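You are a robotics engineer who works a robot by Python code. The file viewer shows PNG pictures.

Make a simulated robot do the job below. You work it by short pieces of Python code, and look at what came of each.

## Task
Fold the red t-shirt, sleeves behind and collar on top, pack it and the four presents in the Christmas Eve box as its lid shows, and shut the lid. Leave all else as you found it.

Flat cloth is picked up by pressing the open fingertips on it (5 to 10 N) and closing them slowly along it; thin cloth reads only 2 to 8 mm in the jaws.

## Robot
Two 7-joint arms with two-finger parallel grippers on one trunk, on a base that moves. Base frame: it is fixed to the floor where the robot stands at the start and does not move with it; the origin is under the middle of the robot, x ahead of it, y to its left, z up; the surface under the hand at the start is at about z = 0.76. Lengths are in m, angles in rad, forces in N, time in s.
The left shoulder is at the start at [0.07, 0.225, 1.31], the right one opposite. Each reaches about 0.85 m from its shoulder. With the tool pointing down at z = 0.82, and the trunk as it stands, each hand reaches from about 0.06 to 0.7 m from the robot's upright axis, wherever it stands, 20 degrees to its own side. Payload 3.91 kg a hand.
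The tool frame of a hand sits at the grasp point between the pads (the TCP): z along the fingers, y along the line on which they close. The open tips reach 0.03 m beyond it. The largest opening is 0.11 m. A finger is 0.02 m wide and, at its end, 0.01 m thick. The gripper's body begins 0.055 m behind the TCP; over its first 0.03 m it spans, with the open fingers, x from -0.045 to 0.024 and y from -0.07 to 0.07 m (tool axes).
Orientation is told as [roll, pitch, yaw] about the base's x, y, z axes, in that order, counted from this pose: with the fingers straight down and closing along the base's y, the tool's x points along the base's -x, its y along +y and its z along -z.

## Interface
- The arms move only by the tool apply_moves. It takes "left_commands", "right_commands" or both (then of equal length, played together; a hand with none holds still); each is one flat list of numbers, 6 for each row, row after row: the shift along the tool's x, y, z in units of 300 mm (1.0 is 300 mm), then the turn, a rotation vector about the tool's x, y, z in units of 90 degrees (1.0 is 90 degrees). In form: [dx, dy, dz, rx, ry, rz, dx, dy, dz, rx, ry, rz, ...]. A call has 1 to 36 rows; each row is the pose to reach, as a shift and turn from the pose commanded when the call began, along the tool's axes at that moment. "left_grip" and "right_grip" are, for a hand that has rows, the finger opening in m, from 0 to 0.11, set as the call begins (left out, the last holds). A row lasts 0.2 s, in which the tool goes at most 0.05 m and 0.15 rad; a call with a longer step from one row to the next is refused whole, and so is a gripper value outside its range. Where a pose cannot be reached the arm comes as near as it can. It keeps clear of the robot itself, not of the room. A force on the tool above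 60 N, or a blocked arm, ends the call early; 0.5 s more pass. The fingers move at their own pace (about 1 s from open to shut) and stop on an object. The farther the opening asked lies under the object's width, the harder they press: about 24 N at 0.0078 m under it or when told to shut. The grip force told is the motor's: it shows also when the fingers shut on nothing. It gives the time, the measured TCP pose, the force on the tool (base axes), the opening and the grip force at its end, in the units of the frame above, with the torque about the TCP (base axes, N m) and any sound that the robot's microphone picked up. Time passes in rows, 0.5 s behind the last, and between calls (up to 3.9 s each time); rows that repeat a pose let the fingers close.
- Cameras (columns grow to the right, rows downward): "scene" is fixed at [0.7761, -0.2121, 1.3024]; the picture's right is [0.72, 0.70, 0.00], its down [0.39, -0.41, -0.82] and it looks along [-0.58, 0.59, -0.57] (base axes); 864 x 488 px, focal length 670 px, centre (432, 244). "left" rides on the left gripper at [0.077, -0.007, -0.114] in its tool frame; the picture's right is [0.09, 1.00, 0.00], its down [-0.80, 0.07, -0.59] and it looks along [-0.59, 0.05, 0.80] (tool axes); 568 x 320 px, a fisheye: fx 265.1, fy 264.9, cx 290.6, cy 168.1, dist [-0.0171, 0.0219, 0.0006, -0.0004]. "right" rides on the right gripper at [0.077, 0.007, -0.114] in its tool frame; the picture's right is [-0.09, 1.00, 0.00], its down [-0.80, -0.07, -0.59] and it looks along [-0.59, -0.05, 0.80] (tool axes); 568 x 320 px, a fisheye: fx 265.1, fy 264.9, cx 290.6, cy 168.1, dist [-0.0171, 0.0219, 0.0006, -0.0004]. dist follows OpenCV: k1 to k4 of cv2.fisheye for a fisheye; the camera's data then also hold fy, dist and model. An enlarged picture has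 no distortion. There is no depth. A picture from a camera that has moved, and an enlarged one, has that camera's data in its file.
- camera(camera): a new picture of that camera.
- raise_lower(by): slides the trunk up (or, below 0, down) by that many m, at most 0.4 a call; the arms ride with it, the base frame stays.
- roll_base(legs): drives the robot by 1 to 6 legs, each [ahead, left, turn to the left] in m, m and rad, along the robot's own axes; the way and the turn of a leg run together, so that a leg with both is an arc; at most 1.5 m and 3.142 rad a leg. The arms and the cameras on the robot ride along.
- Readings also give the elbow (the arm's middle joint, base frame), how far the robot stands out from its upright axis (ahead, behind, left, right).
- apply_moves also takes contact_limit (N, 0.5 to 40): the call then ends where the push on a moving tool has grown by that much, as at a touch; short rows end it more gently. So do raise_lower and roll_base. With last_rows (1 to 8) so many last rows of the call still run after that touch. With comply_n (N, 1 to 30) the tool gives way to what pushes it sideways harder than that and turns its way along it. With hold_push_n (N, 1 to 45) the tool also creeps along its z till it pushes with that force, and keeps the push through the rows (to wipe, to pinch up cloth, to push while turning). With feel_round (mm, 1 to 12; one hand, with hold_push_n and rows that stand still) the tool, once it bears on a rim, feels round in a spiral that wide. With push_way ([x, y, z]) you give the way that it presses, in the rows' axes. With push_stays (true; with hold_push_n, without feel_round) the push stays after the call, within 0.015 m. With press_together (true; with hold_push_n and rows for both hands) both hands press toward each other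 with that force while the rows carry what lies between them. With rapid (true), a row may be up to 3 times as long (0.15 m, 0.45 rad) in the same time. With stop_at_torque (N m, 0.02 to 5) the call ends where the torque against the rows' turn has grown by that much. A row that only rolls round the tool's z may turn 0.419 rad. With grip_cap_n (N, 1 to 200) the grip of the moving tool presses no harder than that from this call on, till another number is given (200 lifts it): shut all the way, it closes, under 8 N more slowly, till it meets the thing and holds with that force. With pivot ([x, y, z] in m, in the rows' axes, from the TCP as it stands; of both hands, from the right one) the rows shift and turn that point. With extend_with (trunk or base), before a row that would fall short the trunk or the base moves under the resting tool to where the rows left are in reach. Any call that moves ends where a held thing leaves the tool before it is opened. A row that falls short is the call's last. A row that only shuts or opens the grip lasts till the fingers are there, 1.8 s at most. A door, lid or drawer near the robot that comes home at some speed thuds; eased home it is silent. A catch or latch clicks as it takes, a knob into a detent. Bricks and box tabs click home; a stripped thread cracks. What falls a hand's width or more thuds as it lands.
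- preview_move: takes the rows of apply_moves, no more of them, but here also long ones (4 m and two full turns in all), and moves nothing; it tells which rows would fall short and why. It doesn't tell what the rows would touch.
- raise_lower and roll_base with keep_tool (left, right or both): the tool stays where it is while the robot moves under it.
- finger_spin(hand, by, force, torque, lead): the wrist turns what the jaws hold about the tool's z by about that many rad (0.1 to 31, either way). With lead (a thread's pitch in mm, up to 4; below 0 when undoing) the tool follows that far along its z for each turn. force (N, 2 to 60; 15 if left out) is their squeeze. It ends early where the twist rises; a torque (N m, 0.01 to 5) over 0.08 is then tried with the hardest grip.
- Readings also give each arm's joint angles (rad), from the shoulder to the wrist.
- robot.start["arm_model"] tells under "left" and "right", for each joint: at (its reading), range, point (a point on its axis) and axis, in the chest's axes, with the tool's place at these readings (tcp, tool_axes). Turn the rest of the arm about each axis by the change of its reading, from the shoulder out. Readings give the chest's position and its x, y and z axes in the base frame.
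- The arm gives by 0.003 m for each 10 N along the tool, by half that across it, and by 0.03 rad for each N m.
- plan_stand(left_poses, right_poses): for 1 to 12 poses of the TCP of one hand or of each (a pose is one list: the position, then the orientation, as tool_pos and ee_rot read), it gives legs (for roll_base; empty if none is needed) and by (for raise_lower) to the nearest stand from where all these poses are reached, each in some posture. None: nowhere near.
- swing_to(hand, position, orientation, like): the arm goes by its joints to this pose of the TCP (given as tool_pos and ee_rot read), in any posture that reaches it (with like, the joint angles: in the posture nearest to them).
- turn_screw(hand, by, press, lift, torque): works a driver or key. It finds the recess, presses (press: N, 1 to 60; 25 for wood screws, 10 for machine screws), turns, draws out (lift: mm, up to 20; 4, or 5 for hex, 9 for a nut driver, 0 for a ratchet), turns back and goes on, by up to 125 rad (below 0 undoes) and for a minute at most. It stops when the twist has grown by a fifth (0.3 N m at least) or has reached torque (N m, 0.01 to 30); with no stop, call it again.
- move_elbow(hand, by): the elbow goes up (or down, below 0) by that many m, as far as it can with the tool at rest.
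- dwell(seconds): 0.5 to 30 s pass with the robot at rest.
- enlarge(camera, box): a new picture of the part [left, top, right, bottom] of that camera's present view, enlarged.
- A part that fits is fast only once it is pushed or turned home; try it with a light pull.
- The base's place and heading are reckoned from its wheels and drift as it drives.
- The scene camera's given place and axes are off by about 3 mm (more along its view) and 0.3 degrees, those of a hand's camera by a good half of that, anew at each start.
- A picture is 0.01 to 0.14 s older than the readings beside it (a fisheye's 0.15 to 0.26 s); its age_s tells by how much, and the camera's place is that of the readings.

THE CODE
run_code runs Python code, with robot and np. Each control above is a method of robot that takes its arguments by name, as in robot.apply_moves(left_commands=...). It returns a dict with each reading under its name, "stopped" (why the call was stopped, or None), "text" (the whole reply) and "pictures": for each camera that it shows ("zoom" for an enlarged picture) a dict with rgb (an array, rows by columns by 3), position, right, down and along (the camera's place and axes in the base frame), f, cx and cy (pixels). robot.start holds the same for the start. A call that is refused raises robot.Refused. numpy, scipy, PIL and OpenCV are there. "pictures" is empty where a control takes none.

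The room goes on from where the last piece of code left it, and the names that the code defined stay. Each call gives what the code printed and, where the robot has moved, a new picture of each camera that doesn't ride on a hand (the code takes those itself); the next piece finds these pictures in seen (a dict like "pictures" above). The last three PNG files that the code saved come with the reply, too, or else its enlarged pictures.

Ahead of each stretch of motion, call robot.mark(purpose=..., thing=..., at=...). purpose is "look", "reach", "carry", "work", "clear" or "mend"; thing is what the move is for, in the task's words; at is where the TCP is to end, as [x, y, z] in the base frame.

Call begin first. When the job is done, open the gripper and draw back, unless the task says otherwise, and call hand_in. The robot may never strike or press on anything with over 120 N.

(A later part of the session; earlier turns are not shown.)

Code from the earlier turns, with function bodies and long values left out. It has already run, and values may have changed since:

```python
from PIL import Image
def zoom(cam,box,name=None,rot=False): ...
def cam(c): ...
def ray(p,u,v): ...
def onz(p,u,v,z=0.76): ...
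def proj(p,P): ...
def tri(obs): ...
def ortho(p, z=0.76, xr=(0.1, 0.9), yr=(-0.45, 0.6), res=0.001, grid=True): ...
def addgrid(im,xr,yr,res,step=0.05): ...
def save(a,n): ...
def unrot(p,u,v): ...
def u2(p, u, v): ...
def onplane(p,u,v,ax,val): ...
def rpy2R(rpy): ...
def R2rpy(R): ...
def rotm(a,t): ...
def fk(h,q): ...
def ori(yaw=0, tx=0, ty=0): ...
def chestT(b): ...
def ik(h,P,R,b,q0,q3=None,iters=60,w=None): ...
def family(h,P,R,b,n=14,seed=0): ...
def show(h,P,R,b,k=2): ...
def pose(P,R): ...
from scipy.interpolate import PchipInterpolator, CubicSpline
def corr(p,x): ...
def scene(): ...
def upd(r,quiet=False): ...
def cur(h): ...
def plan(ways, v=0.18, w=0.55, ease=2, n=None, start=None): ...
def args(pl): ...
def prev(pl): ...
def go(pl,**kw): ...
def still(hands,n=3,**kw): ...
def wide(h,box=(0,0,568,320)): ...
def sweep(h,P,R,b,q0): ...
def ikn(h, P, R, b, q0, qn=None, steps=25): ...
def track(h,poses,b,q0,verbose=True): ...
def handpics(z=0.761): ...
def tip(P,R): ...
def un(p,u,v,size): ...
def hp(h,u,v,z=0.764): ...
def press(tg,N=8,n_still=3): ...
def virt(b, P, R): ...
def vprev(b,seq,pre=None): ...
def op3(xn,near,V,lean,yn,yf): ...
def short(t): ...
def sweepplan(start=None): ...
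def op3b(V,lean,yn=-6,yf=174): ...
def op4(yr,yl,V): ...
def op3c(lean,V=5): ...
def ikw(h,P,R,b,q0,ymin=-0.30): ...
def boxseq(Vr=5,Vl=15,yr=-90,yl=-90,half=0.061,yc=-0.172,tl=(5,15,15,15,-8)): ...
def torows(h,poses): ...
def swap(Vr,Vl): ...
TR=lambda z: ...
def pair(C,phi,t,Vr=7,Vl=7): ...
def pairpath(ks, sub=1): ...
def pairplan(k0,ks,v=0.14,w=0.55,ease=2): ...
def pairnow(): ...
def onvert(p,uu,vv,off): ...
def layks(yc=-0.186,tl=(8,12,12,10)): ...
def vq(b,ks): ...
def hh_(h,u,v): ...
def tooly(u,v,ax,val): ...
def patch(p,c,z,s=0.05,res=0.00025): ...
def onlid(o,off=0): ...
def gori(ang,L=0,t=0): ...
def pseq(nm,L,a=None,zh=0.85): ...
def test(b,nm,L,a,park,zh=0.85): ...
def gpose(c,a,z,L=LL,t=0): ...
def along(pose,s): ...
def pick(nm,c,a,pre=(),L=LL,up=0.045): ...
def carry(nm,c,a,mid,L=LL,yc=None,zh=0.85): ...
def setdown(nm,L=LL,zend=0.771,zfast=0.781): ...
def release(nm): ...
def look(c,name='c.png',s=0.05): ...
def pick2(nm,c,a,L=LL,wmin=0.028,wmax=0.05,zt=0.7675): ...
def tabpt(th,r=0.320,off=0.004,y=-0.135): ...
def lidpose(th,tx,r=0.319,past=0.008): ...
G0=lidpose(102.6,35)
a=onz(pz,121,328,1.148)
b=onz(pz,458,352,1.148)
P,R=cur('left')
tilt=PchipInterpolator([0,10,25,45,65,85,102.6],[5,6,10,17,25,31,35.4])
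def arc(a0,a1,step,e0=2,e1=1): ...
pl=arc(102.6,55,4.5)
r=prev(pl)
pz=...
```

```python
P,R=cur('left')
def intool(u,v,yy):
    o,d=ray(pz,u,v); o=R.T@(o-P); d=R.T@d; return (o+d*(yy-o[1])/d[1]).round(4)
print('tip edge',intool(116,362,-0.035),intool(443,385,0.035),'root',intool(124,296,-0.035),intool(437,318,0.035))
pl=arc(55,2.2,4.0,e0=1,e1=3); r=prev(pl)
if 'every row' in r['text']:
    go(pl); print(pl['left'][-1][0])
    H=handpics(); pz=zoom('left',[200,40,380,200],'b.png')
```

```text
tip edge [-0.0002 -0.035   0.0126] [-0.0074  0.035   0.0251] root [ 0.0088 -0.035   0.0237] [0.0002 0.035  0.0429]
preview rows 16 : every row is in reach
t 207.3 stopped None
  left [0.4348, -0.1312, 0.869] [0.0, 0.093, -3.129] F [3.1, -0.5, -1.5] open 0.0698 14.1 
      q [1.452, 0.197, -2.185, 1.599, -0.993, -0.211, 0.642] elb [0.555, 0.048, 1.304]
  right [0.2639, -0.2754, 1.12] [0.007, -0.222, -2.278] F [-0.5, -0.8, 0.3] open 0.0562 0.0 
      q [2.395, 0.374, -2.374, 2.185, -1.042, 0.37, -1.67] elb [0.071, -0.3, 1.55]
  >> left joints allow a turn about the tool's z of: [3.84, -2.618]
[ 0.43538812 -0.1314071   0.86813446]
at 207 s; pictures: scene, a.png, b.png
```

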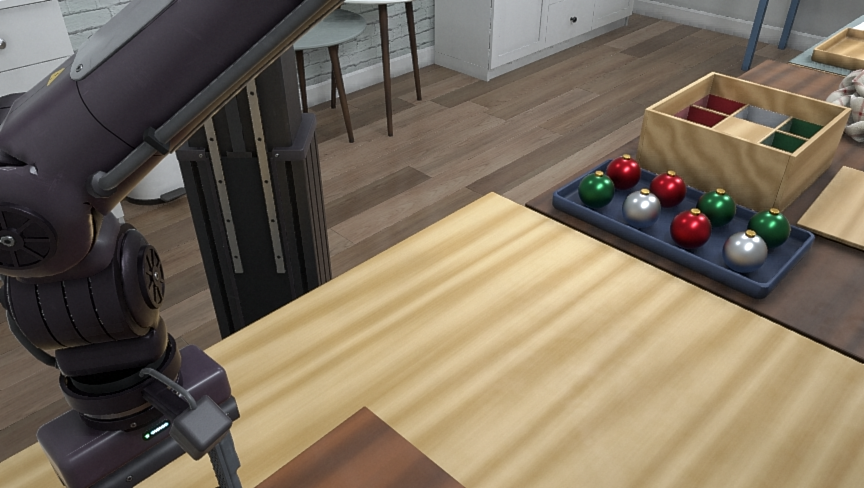

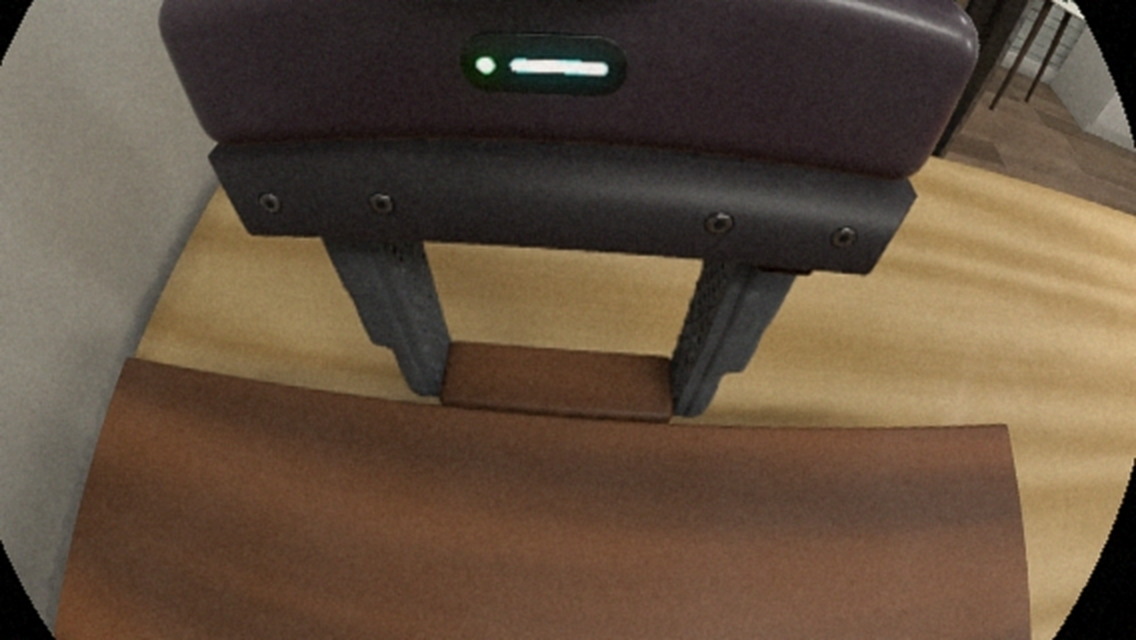

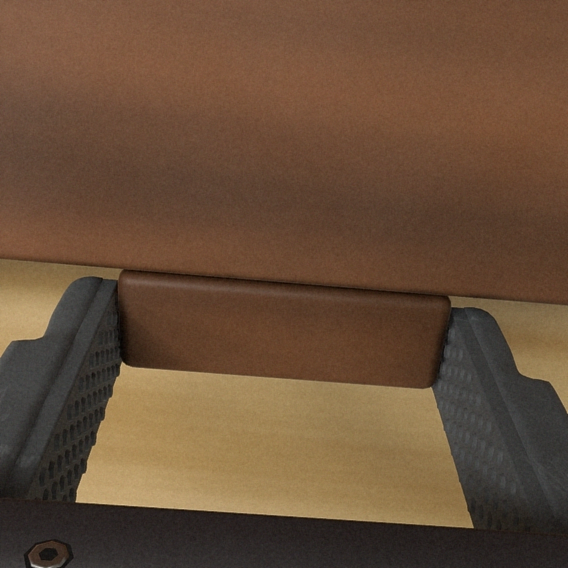

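```python
P,R=cur('left')
pl={'left':[(P+[0,0,-dz],R) for dz in(0.004,0.008,0.011,0.013,0.015,0.017,0.019,0.021)]}
r=go(pl,contact_limit=6)
ps=scene(); pz=zoom('scene',[280,370,460,488],'a.png')
for z in(0.831,0.837,0.843): print(z,proj(ps,[0.451,0.034,z]))
```

```text
t 208.4 stopped stopped in row 3 (left hand): the force on the tool changed by as much as was asked; the commanded pose now lies on the row's line, as far along as the tool got
  left [0.4346, -0.1312, 0.8637] [-0.002, 0.093, -3.129] F [4.2, 1.3, -1.4] open 0.0698 14.7 
      q [1.44, 0.194, -2.189, 1.583, -0.984, -0.215, 0.635] elb [0.554, 0.047, 1.301]
  right [0.2638, -0.2755, 1.1199] [0.005, -0.222, -2.278] F [-1.1, -0.8, -0.2] open 0.0562 0.0 
      q [2.393, 0.372, -2.375, 2.183, -1.042, 0.372, -1.67] elb [0.071, -0.3, 1.549]
  >> left joints allow a turn about the tool's z of: [3.84, -2.793]
  >> stopped in row 3 (left hand): the force on the tool changed by as much as was asked; the commanded pose now lies on the row's line, as far along as the tool got
0.831 [363.15936602 414.82074943]
0.837 [362.76876479 410.23618277]
0.843 [362.37368575 405.5990591 ]
at 208 s; pictures: scene, a.png
```

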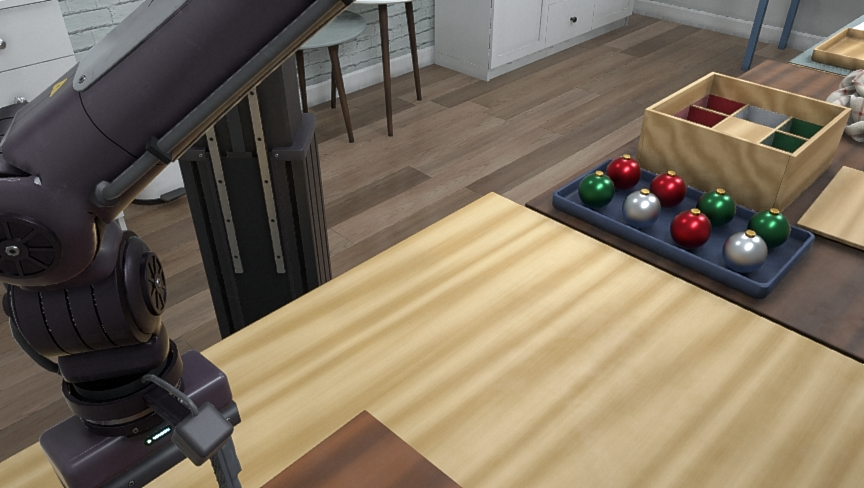

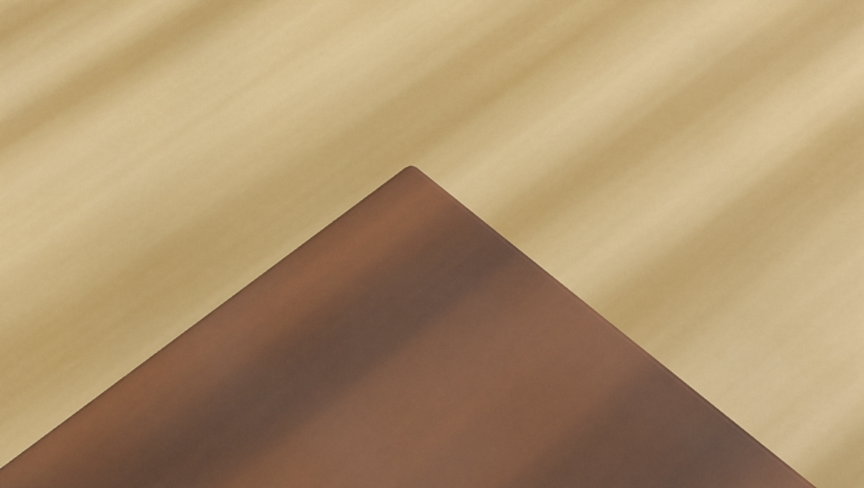

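```python
P,R=cur('left')
pl={'left':[(P+[0,0,-dz],R) for dz in(0.002,0.004,0.006,0.008,0.010,0.012,0.013)]}
r=go(pl,contact_limit=10)
ps=scene(); pz=zoom('scene',[280,370,460,488],'a.png'); pz=zoom('left',[200,40,380,200],'b.png')
```

```text
t 209.6 stopped stopped in row 3 (left hand): the force on the tool changed by as much as was asked; the commanded pose now lies on the row's line, as far along as the tool got
  left [0.4345, -0.1313, 0.8628] [-0.002, 0.086, -3.129] F [1.9, 1.3, 0.1] open 0.0698 14.6 
      q [1.436, 0.197, -2.185, 1.58, -0.983, -0.209, 0.627] elb [0.554, 0.048, 1.299]
  right [0.2638, -0.2755, 1.12] [0.005, -0.222, -2.278] F [-1.9, -0.5, -1.0] open 0.0562 0.0 
      q [2.395, 0.372, -2.374, 2.183, -1.042, 0.372, -1.67] elb [0.071, -0.3, 1.55]
  >> left joints allow a turn about the tool's z of: [3.84, -2.793]
  >> stopped in row 3 (left hand): the force on the tool changed by as much as was asked; the commanded pose now lies on the row's line, as far along as the tool got
at 210 s; pictures: scene, a.png, b.png
```

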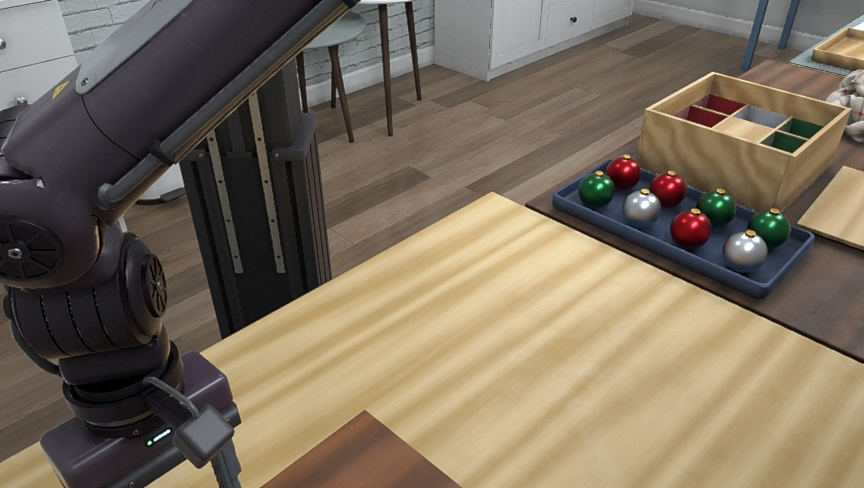

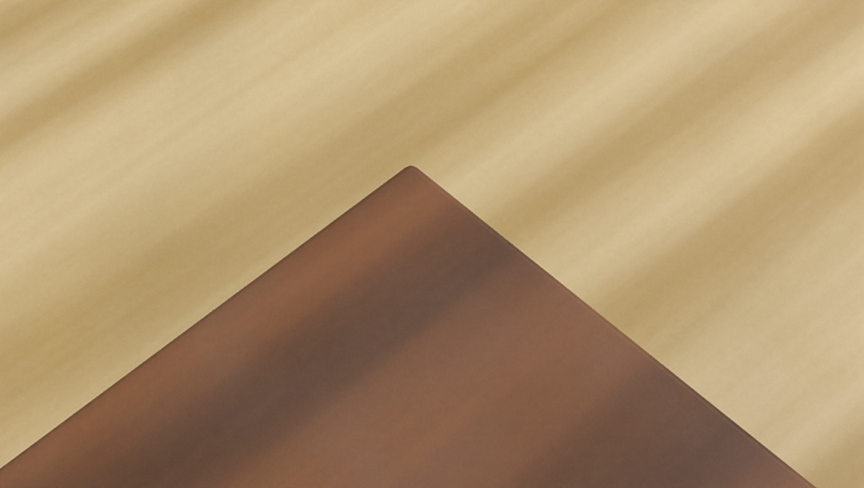

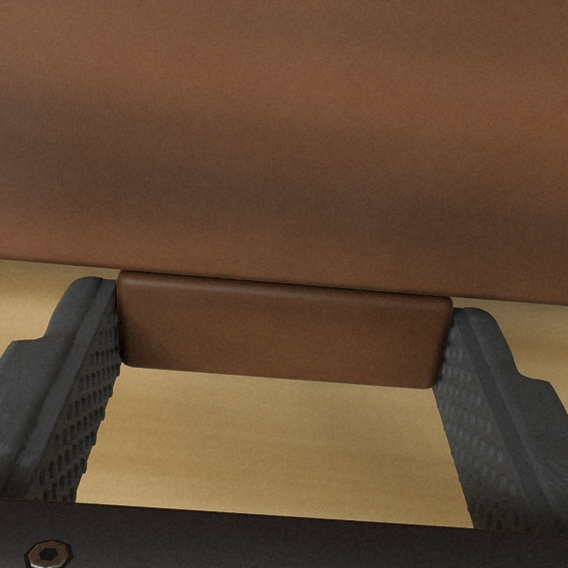

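```python
import cv2
def edgefit(pic,p0,p1,n=40,half=7):
    g=pic['rgb'].astype(float).sum(2) if isinstance(pic,dict) else pic.astype(float).sum(2)
    g=cv2.GaussianBlur(g,(0,0),0.8)
    p0=np.array(p0,float);p1=np.array(p1,float); t=(p1-p0)/np.linalg.norm(p1-p0); nn=np.array([-t[1],t[0]]); out=[]
    s=np.arange(-half,half+.01,0.1)
    from scipy.ndimage import map_coordinates
    for a in np.linspace(0,1,n):
        c_=p0+a*(p1-p0); pts=c_+s[:,None]*nn; v=map_coordinates(g,[pts[:,1],pts[:,0]],order=3,mode='nearest')
        out.append(c_+s[np.abs(np.gradient(v)).argmax()]*nn)
    return np.array(out)
def planeN(pic,pts):
    D=np.array([ray(pic,u,v)[1] for u,v in pts]); D/=np.linalg.norm(D,axis=1)[:,None]
    n_=np.linalg.svd(D)[2][-1]; res=D@n_; k=np.abs(res)<2.5*res.std(); n_=np.linalg.svd(D[k])[2][-1]
    return n_,(D[k]@n_).std()
# scene: rim edge earlier vs lid edge now
old=dict(ps); old['rgb']=np.array(Image.open('s.png').convert('RGB'))
Image.fromarray(old['rgb'][400:488,270:470]).resize((1000,440),Image.LANCZOS).save('c.png')
for nm,pic,a,b in[('rim left',old,(370,423),(438,480)),('lid left',ps,(370,413),(452,483)),('rim front',old,(361,423),(282,483)),('lid front',ps,(361,413),(268,483))]:
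    e=edgefit(pic,a,b,half=3); n_,sd=planeN(pic,e); k=np.polyfit(e[:,0],e[:,1],1)
    h=np.cross(n_,[0,0,1]); print(nm,'line',k.round(4),'sd',round(sd,5),'heading if level %.2f'%np.degrees(np.arctan(h[1]/h[0]) if 'left' in nm else np.arctan(-h[0]/h[1])))
za=zoom('left',[0,0,140,160],'a.png'); zb=zoom('left',[450,0,568,170],'b.png')
```

```text
rim left line [  0.8149 120.5879] sd 7e-05 heading if level 0.66
lid left line [  0.8007 117.3051] sd 5e-05 heading if level 0.76
rim front line [ -0.7511 692.7354] sd 5e-05 heading if level 0.78
lid front line [ -0.7432 679.9087] sd 7e-05 heading if level 0.94
at 210 s; pictures: c.png, a.png, b.png
```

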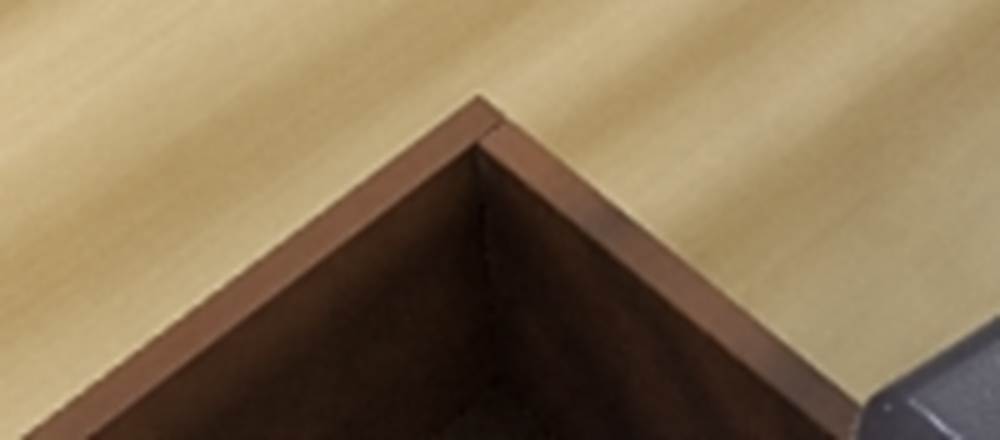

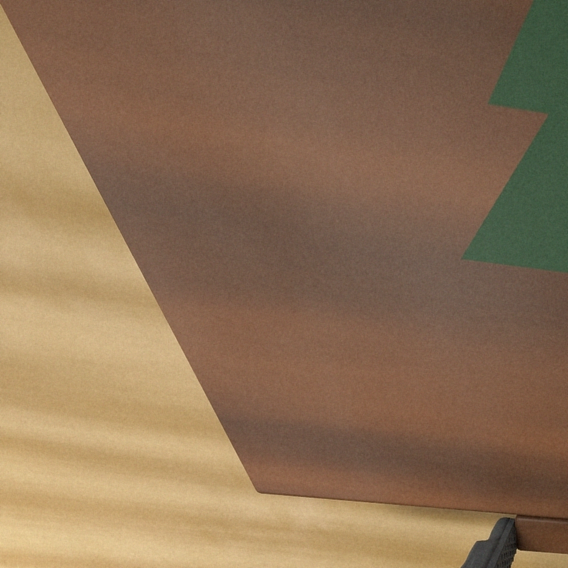

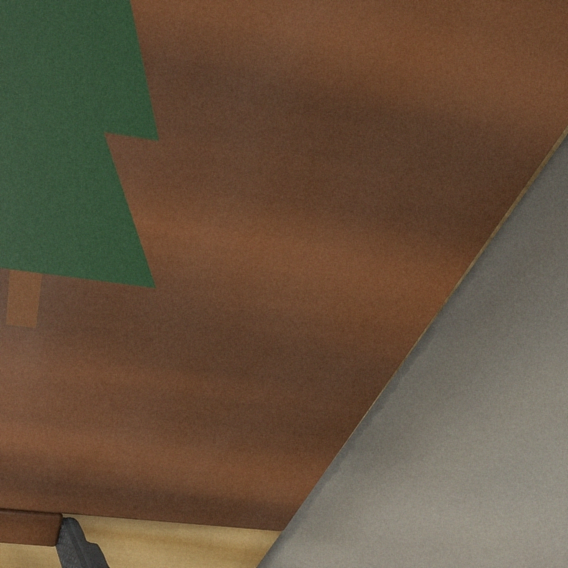

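```python
n1,s1=planeN(za,edgefit(za,(6,16),(252,480),half=5)); n2,s2=planeN(zb,edgefit(zb,(560,138),(292,520),half=3))
d=np.cross(n1,n2); d/=np.linalg.norm(d)*np.sign(d[0]); print('lid direction',d.round(4),'pitch deg %.2f'%np.degrees(np.arcsin(d[2])),s1,s2)
P,R=cur('left')
END=(np.array([0.47,0.14,0.99]),ori(-105,0,-10))
pl=plan({'left':[(P+[-0.004,0,0.03],R),(P+[-0.004,0.04,0.09],ori(-168,4,0)),END]},v=0.16,w=0.5); r=prev(pl)
if abs(np.degrees(np.arcsin(d[2])))<0.7 and 'every row' in r['text']:
    robot.mark(purpose='clear',thing='lid',at=END[0].tolist())
    upd(robot.apply_moves(left_commands=[0.0]*6,left_grip=0.09,grip_cap_n=200))
    go(pl); H=handpics()
```

```text
lid direction [9.999e-01 1.170e-02 5.000e-04] pitch deg 0.03 6.602364354943942e-05 0.00019641971574605705
preview rows 17 : left hand would fall short: row 16 (row 16: joint 4 at its end (1 is at the shoulder); short by 0.016 m and 0.07 rad; another posture of the arm reaches the last pose; with extend_with the robot looks for a place from which the rows are in reach)
at 210 s; pictures: scene
```

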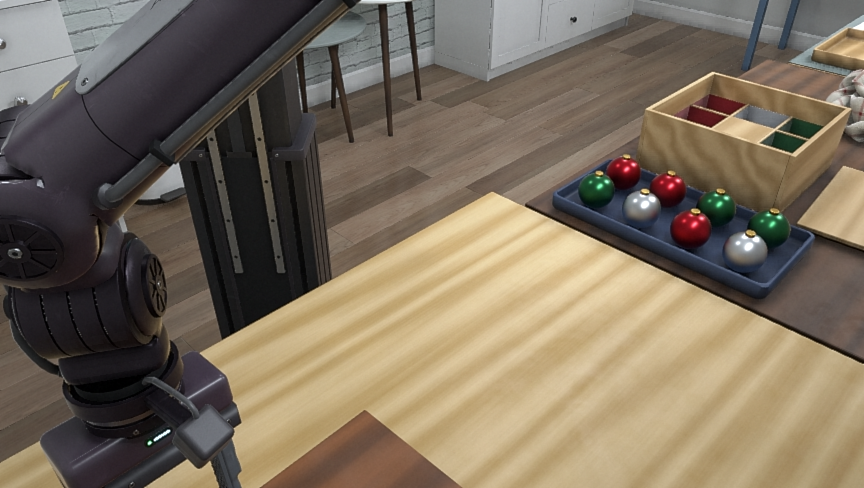

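```python
P,R=cur('left')
END=(np.array([0.56,0.11,0.96]),ori(-115,0,-8))
pl=plan({'left':[(P+[-0.004,0,0.03],R),(P+[0.005,0.04,0.08],ori(-168,4,0)),END]},v=0.16,w=0.5); r=prev(pl)
if 'every row' in r['text']:
    robot.mark(purpose='clear',thing='lid',at=END[0].tolist())
    r=upd(robot.apply_moves(left_commands=[0.0]*6,left_grip=0.09))
    if r['left_opening']>0.08:
        go(pl); H=handpics()
```

```text
preview rows 15 : every row is in reach
t 211.4 stopped None
  left [0.4338, -0.1304, 0.8628] [-0.004, 0.086, -3.129] F [1.7, 1.3, 0.0] open 0.09 0.1 
      q [1.436, 0.197, -2.185, 1.583, -0.983, -0.211, 0.628] elb [0.555, 0.049, 1.299]
  right [0.2636, -0.2757, 1.12] [0.007, -0.222, -2.278] F [-1.6, -1.2, -0.2] open 0.0562 0.0 
      q [2.393, 0.372, -2.375, 2.183, -1.042, 0.372, -1.67] elb [0.071, -0.3, 1.55]
  >> left joints allow a turn about the tool's z of: [3.84, -2.793]
t 215.6 stopped None
  left [0.5605, 0.1103, 0.9593] [0.059, -0.133, -2.014] F [1.9, -0.1, -2.3] open 0.09 0.0 
      q [1.604, 1.511, -2.128, 2.21, -0.984, -0.276, 0.942] elb [0.557, 0.412, 1.34]
  right [0.2647, -0.2746, 1.1202] [0.007, -0.223, -2.278] F [-0.2, -0.3, 1.9] open 0.0562 0.1 
      q [2.395, 0.374, -2.375, 2.178, -1.042, 0.375, -1.676] elb [0.071, -0.3, 1.549]
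  >> left joints allow a turn about the tool's z of: [3.84, -1.92]
at 216 s; pictures: scene, a.png, b.png
```

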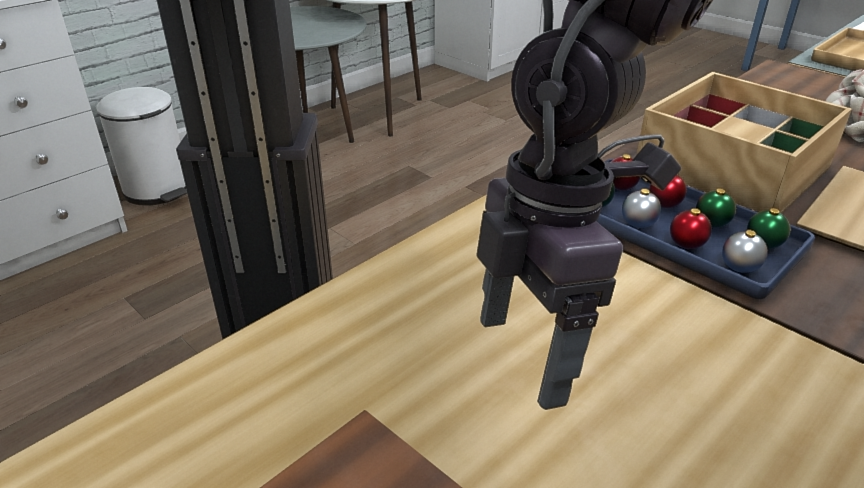

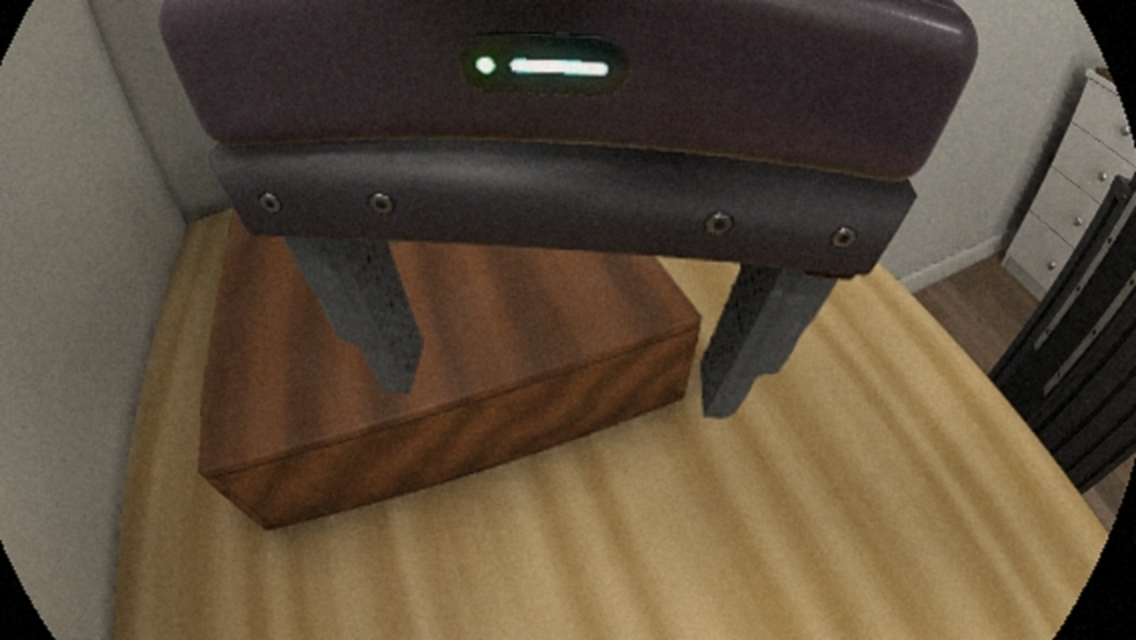

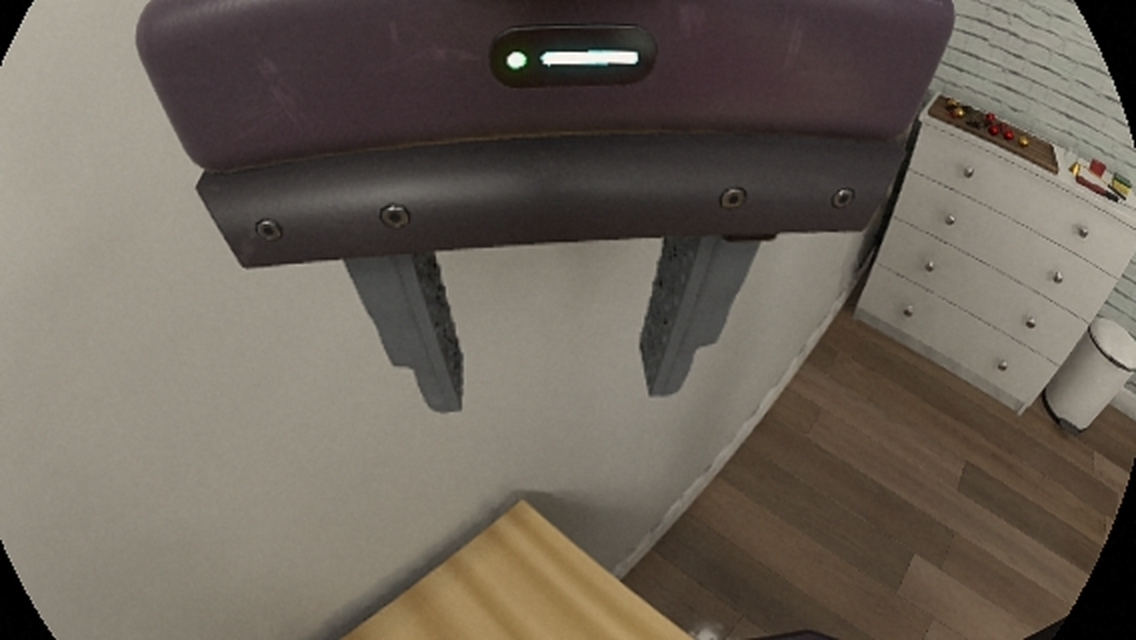

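```python
z1=zoom('left',[205,105,295,185],'a.png',rot=True); z2=zoom('left',[385,40,480,130],'b.png',rot=True)
```

```text
at 216 s; pictures: a.png, b.png
```

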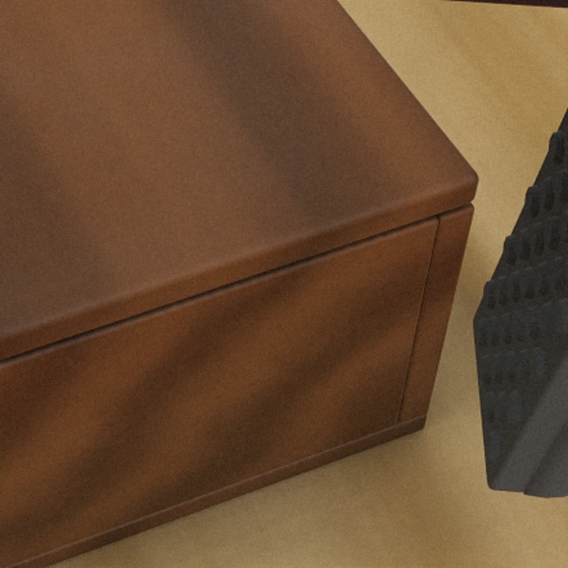

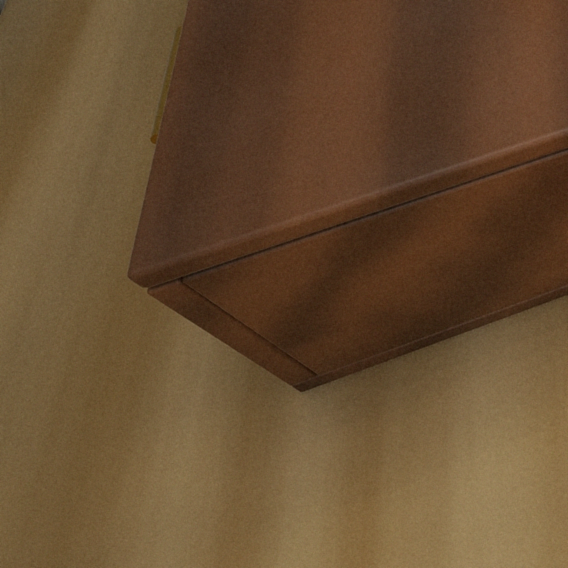

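Request:
hand_in()

```text
Handed in.
```

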